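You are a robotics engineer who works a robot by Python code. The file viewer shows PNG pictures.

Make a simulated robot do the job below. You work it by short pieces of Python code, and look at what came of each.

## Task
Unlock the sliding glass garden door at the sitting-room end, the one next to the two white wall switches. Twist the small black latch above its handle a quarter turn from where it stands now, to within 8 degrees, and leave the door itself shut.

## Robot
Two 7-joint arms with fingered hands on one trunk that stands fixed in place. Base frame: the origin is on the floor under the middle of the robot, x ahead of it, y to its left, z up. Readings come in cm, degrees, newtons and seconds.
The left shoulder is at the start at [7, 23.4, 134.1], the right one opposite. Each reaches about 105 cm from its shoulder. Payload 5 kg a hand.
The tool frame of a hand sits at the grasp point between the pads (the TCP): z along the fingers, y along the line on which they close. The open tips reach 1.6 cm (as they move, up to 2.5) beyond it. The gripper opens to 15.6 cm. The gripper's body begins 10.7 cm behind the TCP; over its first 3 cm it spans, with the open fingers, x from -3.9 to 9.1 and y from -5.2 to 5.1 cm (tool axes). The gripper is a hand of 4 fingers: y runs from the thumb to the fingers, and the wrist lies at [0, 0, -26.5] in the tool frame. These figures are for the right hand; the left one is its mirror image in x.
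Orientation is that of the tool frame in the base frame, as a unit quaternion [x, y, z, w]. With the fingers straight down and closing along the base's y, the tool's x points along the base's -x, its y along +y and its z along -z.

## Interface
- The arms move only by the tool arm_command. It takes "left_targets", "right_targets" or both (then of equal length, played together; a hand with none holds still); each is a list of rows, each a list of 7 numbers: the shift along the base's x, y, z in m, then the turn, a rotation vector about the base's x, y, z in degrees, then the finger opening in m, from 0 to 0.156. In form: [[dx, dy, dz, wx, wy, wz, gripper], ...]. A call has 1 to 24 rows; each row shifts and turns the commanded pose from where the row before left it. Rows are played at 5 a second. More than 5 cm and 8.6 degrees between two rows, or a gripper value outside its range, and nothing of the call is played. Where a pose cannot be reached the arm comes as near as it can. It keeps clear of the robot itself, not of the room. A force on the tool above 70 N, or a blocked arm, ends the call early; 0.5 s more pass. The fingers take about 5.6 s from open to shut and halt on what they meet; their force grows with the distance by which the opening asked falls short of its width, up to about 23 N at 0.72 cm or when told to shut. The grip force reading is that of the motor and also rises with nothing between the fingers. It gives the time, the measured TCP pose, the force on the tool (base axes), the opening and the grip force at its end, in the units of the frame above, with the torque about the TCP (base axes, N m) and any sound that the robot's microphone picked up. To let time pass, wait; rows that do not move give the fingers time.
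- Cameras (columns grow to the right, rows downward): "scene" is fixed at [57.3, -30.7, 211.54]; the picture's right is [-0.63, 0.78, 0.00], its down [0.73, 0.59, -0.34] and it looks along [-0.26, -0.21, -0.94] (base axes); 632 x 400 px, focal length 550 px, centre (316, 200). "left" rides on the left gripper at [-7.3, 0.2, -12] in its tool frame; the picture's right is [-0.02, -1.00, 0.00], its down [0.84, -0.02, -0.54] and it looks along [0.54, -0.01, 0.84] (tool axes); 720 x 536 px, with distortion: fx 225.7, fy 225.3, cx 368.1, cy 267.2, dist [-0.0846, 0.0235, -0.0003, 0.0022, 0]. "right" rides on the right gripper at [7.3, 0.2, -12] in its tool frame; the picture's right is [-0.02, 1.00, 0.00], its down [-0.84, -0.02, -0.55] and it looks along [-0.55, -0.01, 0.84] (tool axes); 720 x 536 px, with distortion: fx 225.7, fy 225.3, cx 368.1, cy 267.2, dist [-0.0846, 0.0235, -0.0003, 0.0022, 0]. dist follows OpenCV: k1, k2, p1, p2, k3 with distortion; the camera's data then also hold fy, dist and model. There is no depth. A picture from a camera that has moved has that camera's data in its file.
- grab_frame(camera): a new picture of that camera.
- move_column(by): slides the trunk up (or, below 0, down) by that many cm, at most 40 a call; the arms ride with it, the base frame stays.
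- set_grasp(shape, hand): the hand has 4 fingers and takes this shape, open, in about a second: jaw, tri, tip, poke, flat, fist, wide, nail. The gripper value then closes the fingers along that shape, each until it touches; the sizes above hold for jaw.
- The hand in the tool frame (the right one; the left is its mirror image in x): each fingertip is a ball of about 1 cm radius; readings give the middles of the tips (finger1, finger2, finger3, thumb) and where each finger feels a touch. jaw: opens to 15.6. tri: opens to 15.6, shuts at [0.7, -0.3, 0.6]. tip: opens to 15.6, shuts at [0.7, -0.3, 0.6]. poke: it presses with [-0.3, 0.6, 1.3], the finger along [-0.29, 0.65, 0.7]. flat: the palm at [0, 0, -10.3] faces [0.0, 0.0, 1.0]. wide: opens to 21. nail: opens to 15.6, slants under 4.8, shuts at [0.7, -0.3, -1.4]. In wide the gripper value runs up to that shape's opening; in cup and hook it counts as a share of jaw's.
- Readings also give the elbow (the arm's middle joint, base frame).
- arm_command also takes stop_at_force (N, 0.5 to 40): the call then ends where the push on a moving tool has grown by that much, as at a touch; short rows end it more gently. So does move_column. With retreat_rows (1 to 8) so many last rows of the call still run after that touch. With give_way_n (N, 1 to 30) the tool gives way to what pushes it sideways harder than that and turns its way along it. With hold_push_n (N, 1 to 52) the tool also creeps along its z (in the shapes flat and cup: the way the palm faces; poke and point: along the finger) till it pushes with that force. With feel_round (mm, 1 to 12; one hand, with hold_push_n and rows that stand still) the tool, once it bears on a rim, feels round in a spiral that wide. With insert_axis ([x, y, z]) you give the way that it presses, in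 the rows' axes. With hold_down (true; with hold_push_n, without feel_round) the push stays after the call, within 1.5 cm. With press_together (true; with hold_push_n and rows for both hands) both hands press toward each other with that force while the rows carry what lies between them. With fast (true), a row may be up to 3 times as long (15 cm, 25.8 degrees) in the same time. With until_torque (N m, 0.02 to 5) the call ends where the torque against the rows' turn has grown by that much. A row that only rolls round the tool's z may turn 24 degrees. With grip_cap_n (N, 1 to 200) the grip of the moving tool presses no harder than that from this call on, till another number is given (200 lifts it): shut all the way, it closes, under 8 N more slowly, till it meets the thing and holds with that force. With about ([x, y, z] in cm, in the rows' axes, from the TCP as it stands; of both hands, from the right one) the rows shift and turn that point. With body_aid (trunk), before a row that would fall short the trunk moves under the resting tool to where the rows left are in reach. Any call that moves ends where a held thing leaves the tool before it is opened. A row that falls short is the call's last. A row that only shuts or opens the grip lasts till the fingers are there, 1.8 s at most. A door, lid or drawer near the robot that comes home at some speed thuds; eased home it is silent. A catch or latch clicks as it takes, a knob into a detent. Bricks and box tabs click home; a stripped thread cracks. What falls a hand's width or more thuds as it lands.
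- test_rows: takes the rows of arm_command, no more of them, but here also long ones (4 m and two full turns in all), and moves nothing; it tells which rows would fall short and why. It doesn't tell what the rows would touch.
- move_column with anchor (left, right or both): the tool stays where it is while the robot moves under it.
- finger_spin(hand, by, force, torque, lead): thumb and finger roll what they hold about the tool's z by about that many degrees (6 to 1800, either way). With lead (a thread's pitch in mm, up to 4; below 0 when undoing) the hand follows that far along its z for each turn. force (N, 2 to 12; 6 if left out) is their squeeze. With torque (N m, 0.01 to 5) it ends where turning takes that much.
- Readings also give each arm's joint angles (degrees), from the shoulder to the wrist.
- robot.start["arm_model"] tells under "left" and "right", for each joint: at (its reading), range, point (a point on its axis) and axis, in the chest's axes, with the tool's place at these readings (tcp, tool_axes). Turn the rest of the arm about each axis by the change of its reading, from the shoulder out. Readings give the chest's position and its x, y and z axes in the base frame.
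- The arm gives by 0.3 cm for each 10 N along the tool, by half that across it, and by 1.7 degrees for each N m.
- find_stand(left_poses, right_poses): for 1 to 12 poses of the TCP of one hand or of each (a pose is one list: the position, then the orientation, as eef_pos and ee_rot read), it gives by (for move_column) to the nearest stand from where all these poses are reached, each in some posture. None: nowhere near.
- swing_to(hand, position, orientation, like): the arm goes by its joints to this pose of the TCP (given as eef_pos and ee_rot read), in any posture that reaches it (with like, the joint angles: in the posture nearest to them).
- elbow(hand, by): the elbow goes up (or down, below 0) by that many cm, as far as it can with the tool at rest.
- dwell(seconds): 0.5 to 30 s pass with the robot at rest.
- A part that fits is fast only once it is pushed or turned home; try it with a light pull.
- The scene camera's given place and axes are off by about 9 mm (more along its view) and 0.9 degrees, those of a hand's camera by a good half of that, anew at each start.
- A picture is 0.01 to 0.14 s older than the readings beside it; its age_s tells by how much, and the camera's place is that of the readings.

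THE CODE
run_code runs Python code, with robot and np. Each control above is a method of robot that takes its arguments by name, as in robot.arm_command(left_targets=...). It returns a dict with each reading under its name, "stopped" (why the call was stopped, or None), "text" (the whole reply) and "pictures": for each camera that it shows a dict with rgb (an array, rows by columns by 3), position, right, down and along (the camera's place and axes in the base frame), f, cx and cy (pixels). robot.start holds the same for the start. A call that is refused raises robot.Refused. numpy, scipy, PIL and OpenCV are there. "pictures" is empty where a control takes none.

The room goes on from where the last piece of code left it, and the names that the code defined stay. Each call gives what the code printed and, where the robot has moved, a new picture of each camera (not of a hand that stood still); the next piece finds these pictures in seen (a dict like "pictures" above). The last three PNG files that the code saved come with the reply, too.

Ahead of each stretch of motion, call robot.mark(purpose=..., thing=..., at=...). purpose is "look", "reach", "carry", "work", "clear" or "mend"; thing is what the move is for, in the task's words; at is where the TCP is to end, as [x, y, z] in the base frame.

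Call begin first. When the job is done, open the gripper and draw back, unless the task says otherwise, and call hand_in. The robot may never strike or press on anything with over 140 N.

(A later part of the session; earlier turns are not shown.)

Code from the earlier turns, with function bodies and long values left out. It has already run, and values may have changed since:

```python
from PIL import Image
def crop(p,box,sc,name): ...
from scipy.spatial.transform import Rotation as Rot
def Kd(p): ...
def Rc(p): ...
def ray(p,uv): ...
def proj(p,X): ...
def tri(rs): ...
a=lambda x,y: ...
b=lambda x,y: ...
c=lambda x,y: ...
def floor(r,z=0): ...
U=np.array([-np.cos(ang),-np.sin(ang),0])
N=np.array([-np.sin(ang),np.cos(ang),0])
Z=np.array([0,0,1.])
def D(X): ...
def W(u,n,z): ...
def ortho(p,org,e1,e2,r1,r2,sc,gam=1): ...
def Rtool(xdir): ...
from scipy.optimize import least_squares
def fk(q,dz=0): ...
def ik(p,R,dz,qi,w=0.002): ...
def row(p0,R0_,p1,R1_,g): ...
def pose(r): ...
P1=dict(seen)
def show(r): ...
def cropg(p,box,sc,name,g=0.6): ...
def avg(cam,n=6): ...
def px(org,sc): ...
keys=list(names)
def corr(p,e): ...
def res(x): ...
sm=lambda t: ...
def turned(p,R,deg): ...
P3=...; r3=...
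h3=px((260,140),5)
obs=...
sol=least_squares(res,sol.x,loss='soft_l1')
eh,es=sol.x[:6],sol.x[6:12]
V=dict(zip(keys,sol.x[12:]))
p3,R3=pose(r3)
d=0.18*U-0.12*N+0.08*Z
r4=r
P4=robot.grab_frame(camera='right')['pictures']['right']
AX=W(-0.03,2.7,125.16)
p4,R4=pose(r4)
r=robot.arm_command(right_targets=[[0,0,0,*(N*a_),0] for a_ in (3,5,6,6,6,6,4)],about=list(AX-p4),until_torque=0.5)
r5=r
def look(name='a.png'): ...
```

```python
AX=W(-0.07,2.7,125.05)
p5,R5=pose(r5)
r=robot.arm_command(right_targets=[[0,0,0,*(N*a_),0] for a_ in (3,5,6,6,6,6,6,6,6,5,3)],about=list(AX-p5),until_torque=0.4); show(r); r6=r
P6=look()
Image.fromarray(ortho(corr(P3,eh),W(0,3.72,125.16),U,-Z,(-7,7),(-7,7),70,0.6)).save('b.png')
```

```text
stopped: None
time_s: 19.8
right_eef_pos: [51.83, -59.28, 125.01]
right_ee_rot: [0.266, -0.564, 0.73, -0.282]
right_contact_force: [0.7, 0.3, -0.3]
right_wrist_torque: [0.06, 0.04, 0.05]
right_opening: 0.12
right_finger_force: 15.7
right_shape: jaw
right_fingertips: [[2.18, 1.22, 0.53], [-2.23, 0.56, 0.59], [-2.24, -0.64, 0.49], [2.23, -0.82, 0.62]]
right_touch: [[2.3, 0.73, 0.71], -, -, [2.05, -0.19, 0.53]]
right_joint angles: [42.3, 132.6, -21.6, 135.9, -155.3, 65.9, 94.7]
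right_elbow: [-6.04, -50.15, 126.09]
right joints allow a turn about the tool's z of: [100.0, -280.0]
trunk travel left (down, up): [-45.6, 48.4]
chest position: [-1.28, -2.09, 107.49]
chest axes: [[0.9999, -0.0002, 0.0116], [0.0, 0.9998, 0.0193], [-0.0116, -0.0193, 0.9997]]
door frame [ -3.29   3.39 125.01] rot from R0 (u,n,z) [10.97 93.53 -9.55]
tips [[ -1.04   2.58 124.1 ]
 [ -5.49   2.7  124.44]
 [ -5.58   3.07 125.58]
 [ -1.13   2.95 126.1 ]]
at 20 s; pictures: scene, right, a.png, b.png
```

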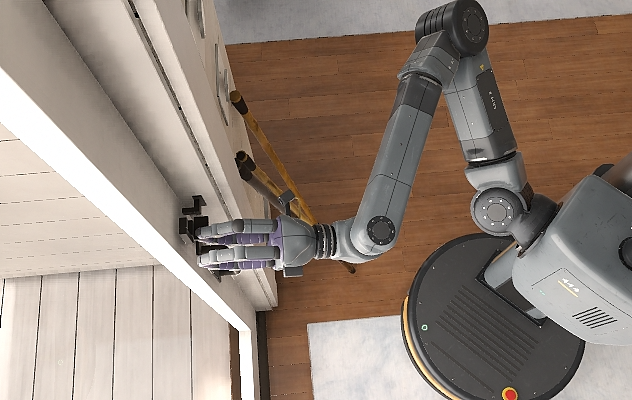

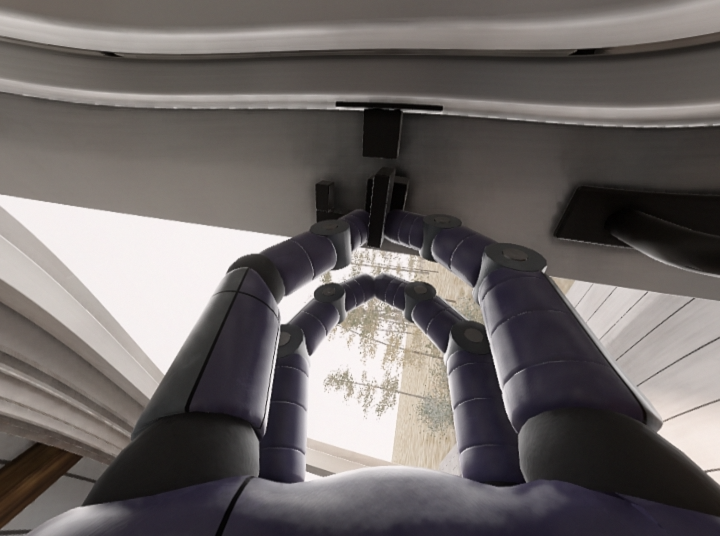

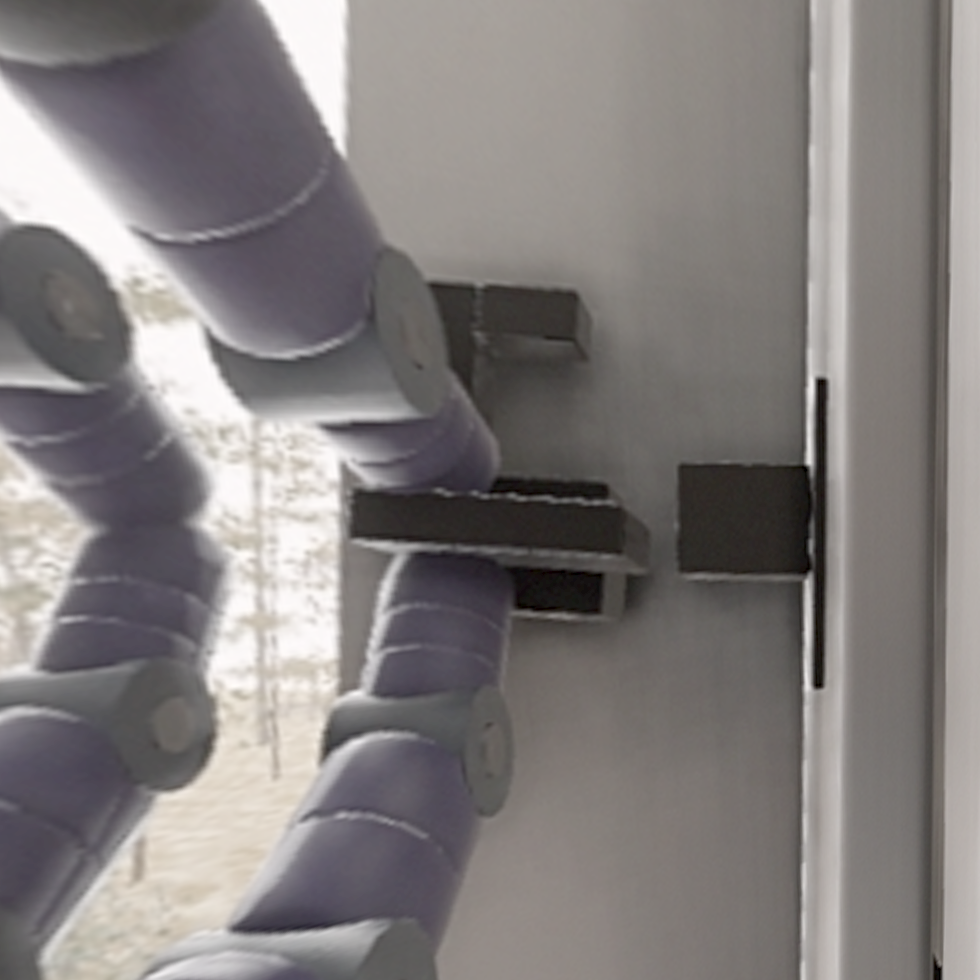

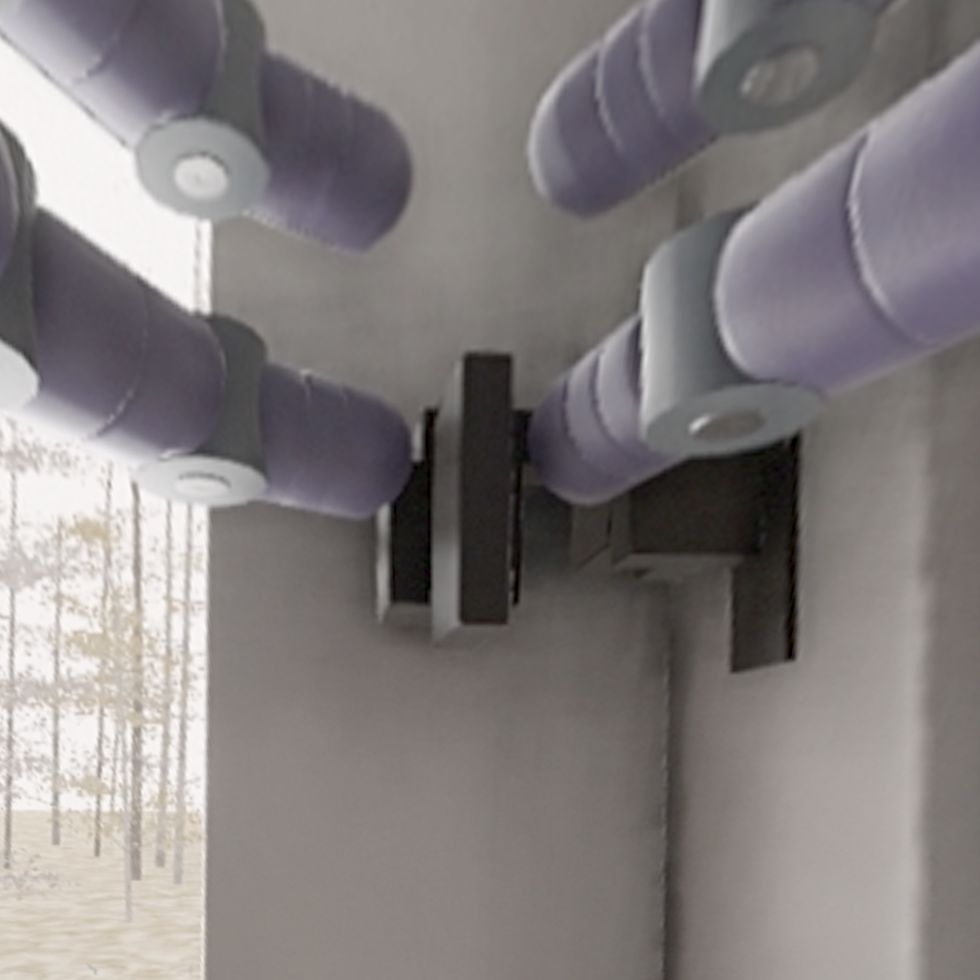

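```python
p6,R6=pose(r6)
r=robot.arm_command(right_targets=[[0,0,0,*(N*a_),0] for a_ in (1.6,1.2)],about=list(AX-p6),until_torque=0.3); show(r)
p7,R7=pose(r)
robot.mark(purpose='clear',thing='small black latch above the door handle',at=[float(v) for v in p7+11*N])
r=robot.arm_command(right_targets=[[0,0,0,0,0,0,0.022]]); show(r); r8=r
P8=look()
for d in (11*N,11*N+3*Z,14*N+5*Z): print(robot.test_rows(right_targets=[[*(N*.03),0,0,0,.022],[*((d-3*N)/100),0,0,0,.022]])['text'])
```

```text
stopped: None
time_s: 20.7
right_eef_pos: [51.87, -59.22, 124.82]
right_ee_rot: [0.284, -0.554, 0.735, -0.268]
right_contact_force: [1.6, -1.8, 0.8]
right_wrist_torque: [0.06, -0.02, 0.08]
right_opening: 0.12
right_finger_force: 16.7
right_shape: jaw
right_fingertips: [[2.18, 1.22, 0.53], [-2.23, 0.56, 0.59], [-2.24, -0.64, 0.49], [2.23, -0.82, 0.62]]
right_touch: [[2.28, 0.7, 0.7], -, -, [2.08, -0.17, 0.43]]
right_joint angles: [45.0, 130.9, -23.7, 136.3, -156.3, 65.4, 90.2]
right_elbow: [-6.47, -50.69, 124.84]
right joints allow a turn about the tool's z of: [110.0, -280.0]
trunk travel left (down, up): [-45.6, 48.4]
chest position: [-1.28, -2.07, 107.47]
chest axes: [[0.9999, -0.0002, 0.0116], [0.0, 0.9998, 0.019], [-0.0116, -0.019, 0.9998]]
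door frame [ -3.36   3.4  124.82] rot from R0 (u,n,z) [11.53 96.39 -9.37]
tips [[ -1.07   2.59 124.02]
 [ -5.53   2.72 124.14]
 [ -5.67   3.09 125.28]
 [ -1.26   2.96 126.02]]
stopped: None
time_s: 21.8
right_eef_pos: [51.82, -59.18, 124.81]
right_ee_rot: [0.283, -0.554, 0.736, -0.267]
right_contact_force: [-0.8, 0.0, -0.6]
right_mean force: [0.36, 0.02, 0.6]
right_wrist_torque: [0.01, 0.0, 0.01]
right_opening: 2.07
right_finger_force: 0.0
right_shape: jaw
right_fingertips: [[2.15, 2.18, 0.73], [-2.19, 1.89, 0.54], [-2.22, -1.99, 0.6], [2.23, -2.06, 0.74]]
right_joint angles: [44.9, 130.9, -23.6, 136.4, -156.2, 65.6, 90.1]
right_elbow: [-6.47, -50.69, 124.84]
right joints allow a turn about the tool's z of: [110.0, -280.0]
trunk travel left (down, up): [-45.6, 48.4]
chest position: [-1.28, -2.08, 107.47]
chest axes: [[0.9999, -0.0003, 0.0117], [0.0001, 0.9998, 0.0192], [-0.0117, -0.0192, 0.9997]]
door frame [ -3.35   3.46 124.81] rot from R0 (u,n,z) [11.45 96.42 -9.57]
tips [[ -0.99   2.24 123.13]
 [ -5.32   2.52 122.84]
 [ -5.81   3.35 126.6 ]
 [ -1.4    3.2  127.24]]
right hand would fall short: row 2 (row 2: joint 2, 4 at its end (1 is at the shoulder); short by 5.1 cm and 0.0 degrees; the last pose is in reach with the trunk moved by -10.0 cm; with body_aid the robot looks for a place from which the rows are in reach)
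right fingertips at the last pose, as now bent (base frame): [[43.2, -54.1, 123.1], [46.2, -50.8, 122.9], [45.9, -49.9, 126.5], [42.9, -53.0, 127.2]]
right hand would fall short: row 2 (row 2: joint 2, 4 at its end (1 is at the shoulder); short by 3.9 cm and 1.0 degrees; the last pose is in reach with the trunk moved by -5.0 cm; with body_aid the robot looks for a place from which the rows are in reach)
right fingertips at the last pose, as now bent (base frame): [[43.2, -54.1, 126.1], [46.2, -50.8, 125.9], [45.9, -49.9, 129.5], [42.9, -53.0, 130.2]]
right hand would fall short: row 2 (row 2: joint 2, 4 at its end (1 is at the shoulder); short by 6.8 cm and 0.0 degrees; the last pose is in reach with the trunk moved by -5.0 cm; with body_aid the robot looks for a place from which the rows are in reach)
right fingertips at the last pose, as now bent (base frame): [[41.1, -52.0, 128.1], [44.0, -48.7, 127.9], [43.8, -47.8, 131.5], [40.7, -50.9, 132.2]]
at 22 s; pictures: scene, right, a.png
```

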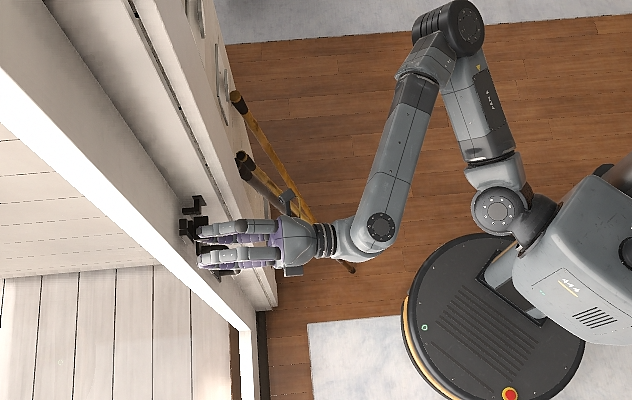

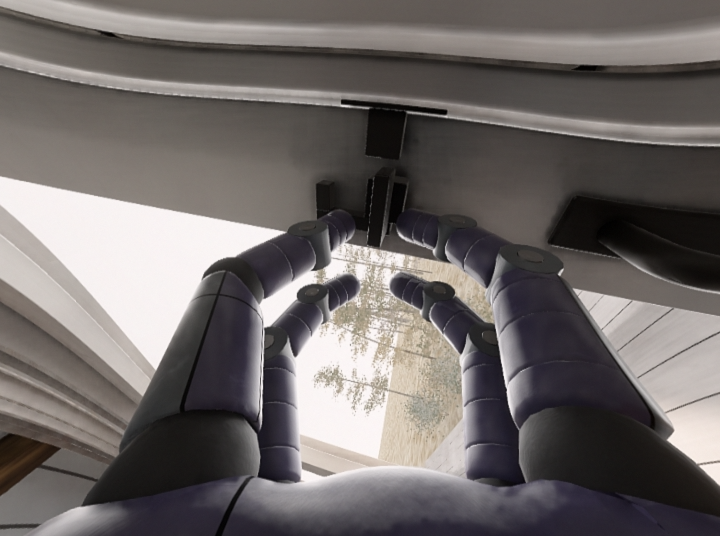

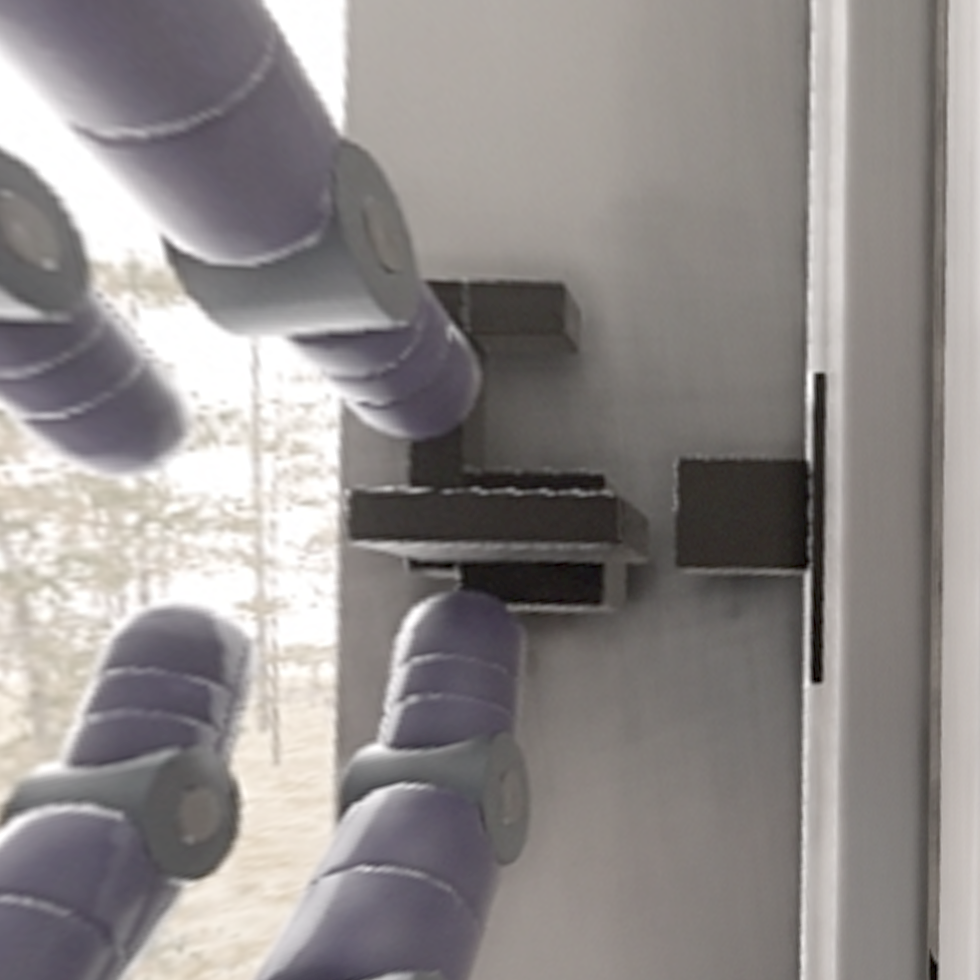

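```python
p8,R8=pose(r8); n=12; ps=[]
for t in np.linspace(0,1,n+1):
    s=sm((t-.25)/.75)
    ps.append((p8+13*N*sm(t)+2*Z*s-2*U*s,Rot.from_rotvec(np.cross(N,Z)*np.radians(30)*s)*R8))
rows=[row(*ps[i],*ps[i+1],0.022+0.0055*max(0,i-1)) for i in range(n)]
t=robot.test_rows(right_targets=rows)['text']; print(t)
if t.startswith('every row'):
    robot.mark(purpose='clear',thing='small black latch above the door handle',at=[float(v) for v in ps[-1][0]])
    r=robot.arm_command(right_targets=rows); show(r)
    P9=look(); S9=robot.grab_frame(camera='scene')['pictures']['scene']
    im=np.hstack([p['rgb'][60:330,150:370] for p in (P1['scene'],S9)])
    Image.fromarray(im).resize((1320,810),Image.BICUBIC).save('b.png')
```

```text
every row is in reach
right fingertips at the last pose, as now bent (base frame): [[42.5, -50.5, 124.8], [45.4, -47.2, 124.6], [46.5, -47.7, 128.2], [43.7, -51.0, 128.8]]
stopped: None
time_s: 25.2
right_eef_pos: [43.91, -48.75, 126.96]
right_ee_rot: [-0.36, 0.718, -0.557, 0.21]
right_contact_force: [0.6, -0.3, -0.5]
right_wrist_torque: [0.0, 0.0, -0.02]
right_opening: 7.67
right_finger_force: 0.1
right_shape: jaw
right_fingertips: [[2.12, 4.81, 0.57], [-2.17, 4.87, 0.58], [-2.16, -4.77, 0.62], [2.27, -4.8, 0.68]]
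right_joint angles: [50.0, 131.7, -1.5, 129.4, -99.9, 78.9, 59.7]
right_elbow: [-8.68, -49.73, 124.56]
right joints allow a turn about the tool's z of: [120.0, -230.0]
trunk travel left (down, up): [-45.6, 48.4]
chest position: [-1.29, -2.07, 107.46]
chest axes: [[0.9999, -0.0002, 0.0118], [0.0, 0.9998, 0.0191], [-0.0118, -0.0191, 0.9997]]
door frame [ -5.13  16.43 126.96] rot from R0 (u,n,z) [-10.86  95.52  15.88]
tips [[ -2.5   17.11 122.43]
 [ -6.75  17.42 121.94]
 [ -7.85  14.63 131.1 ]
 [ -3.46  14.26 131.56]]
at 25 s; pictures: scene, right, a.png, b.png
```

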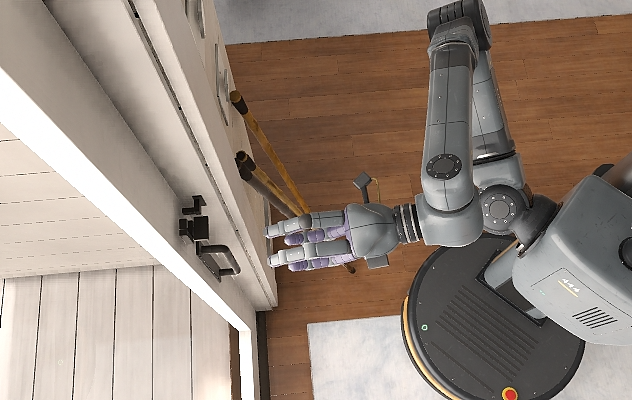

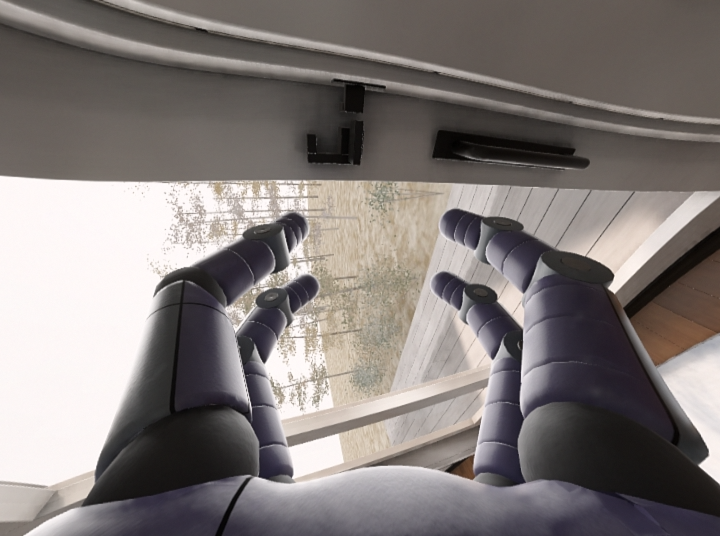

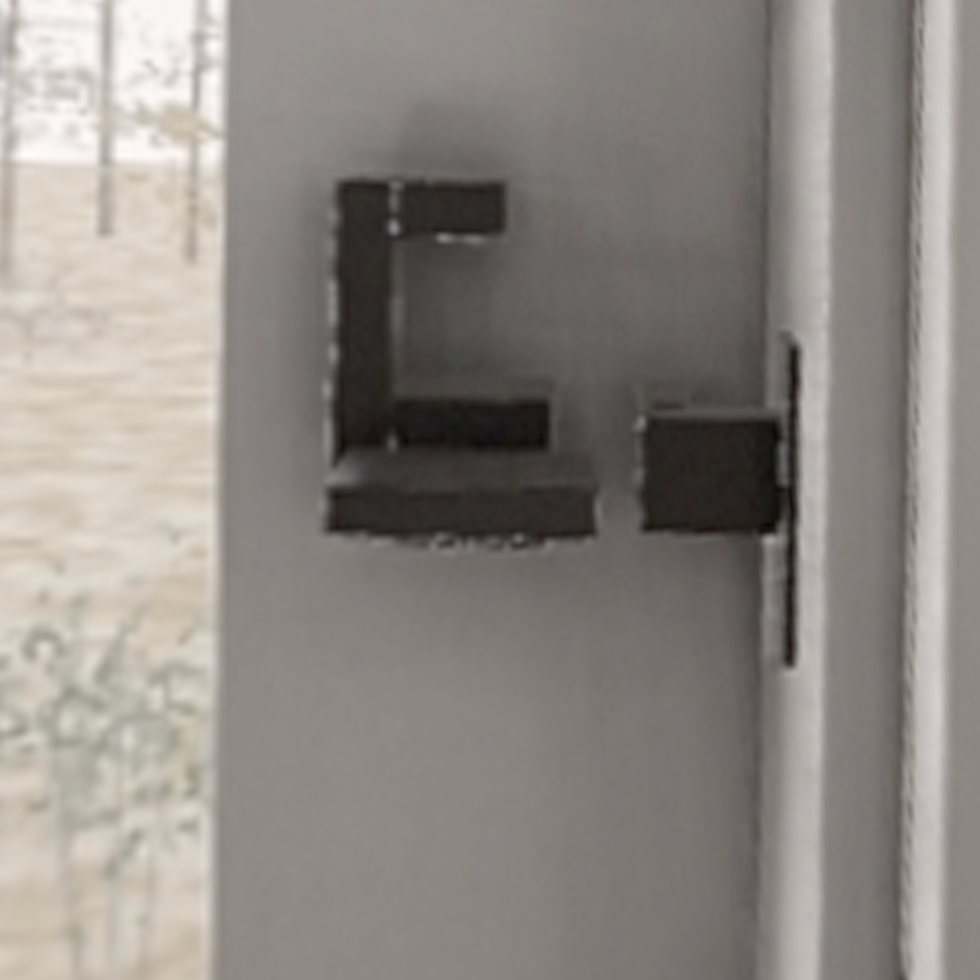

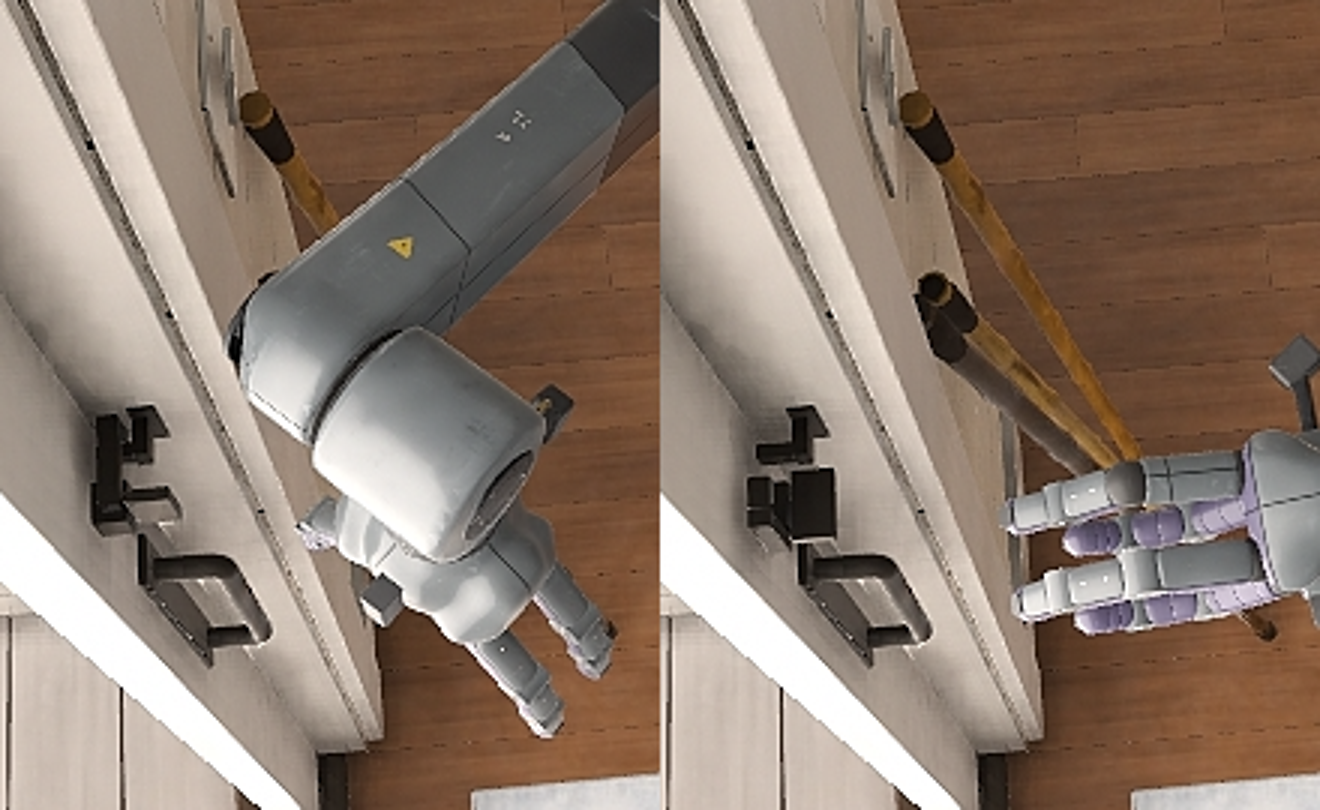

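Request:
hand_in()

```text
Handed in.
```

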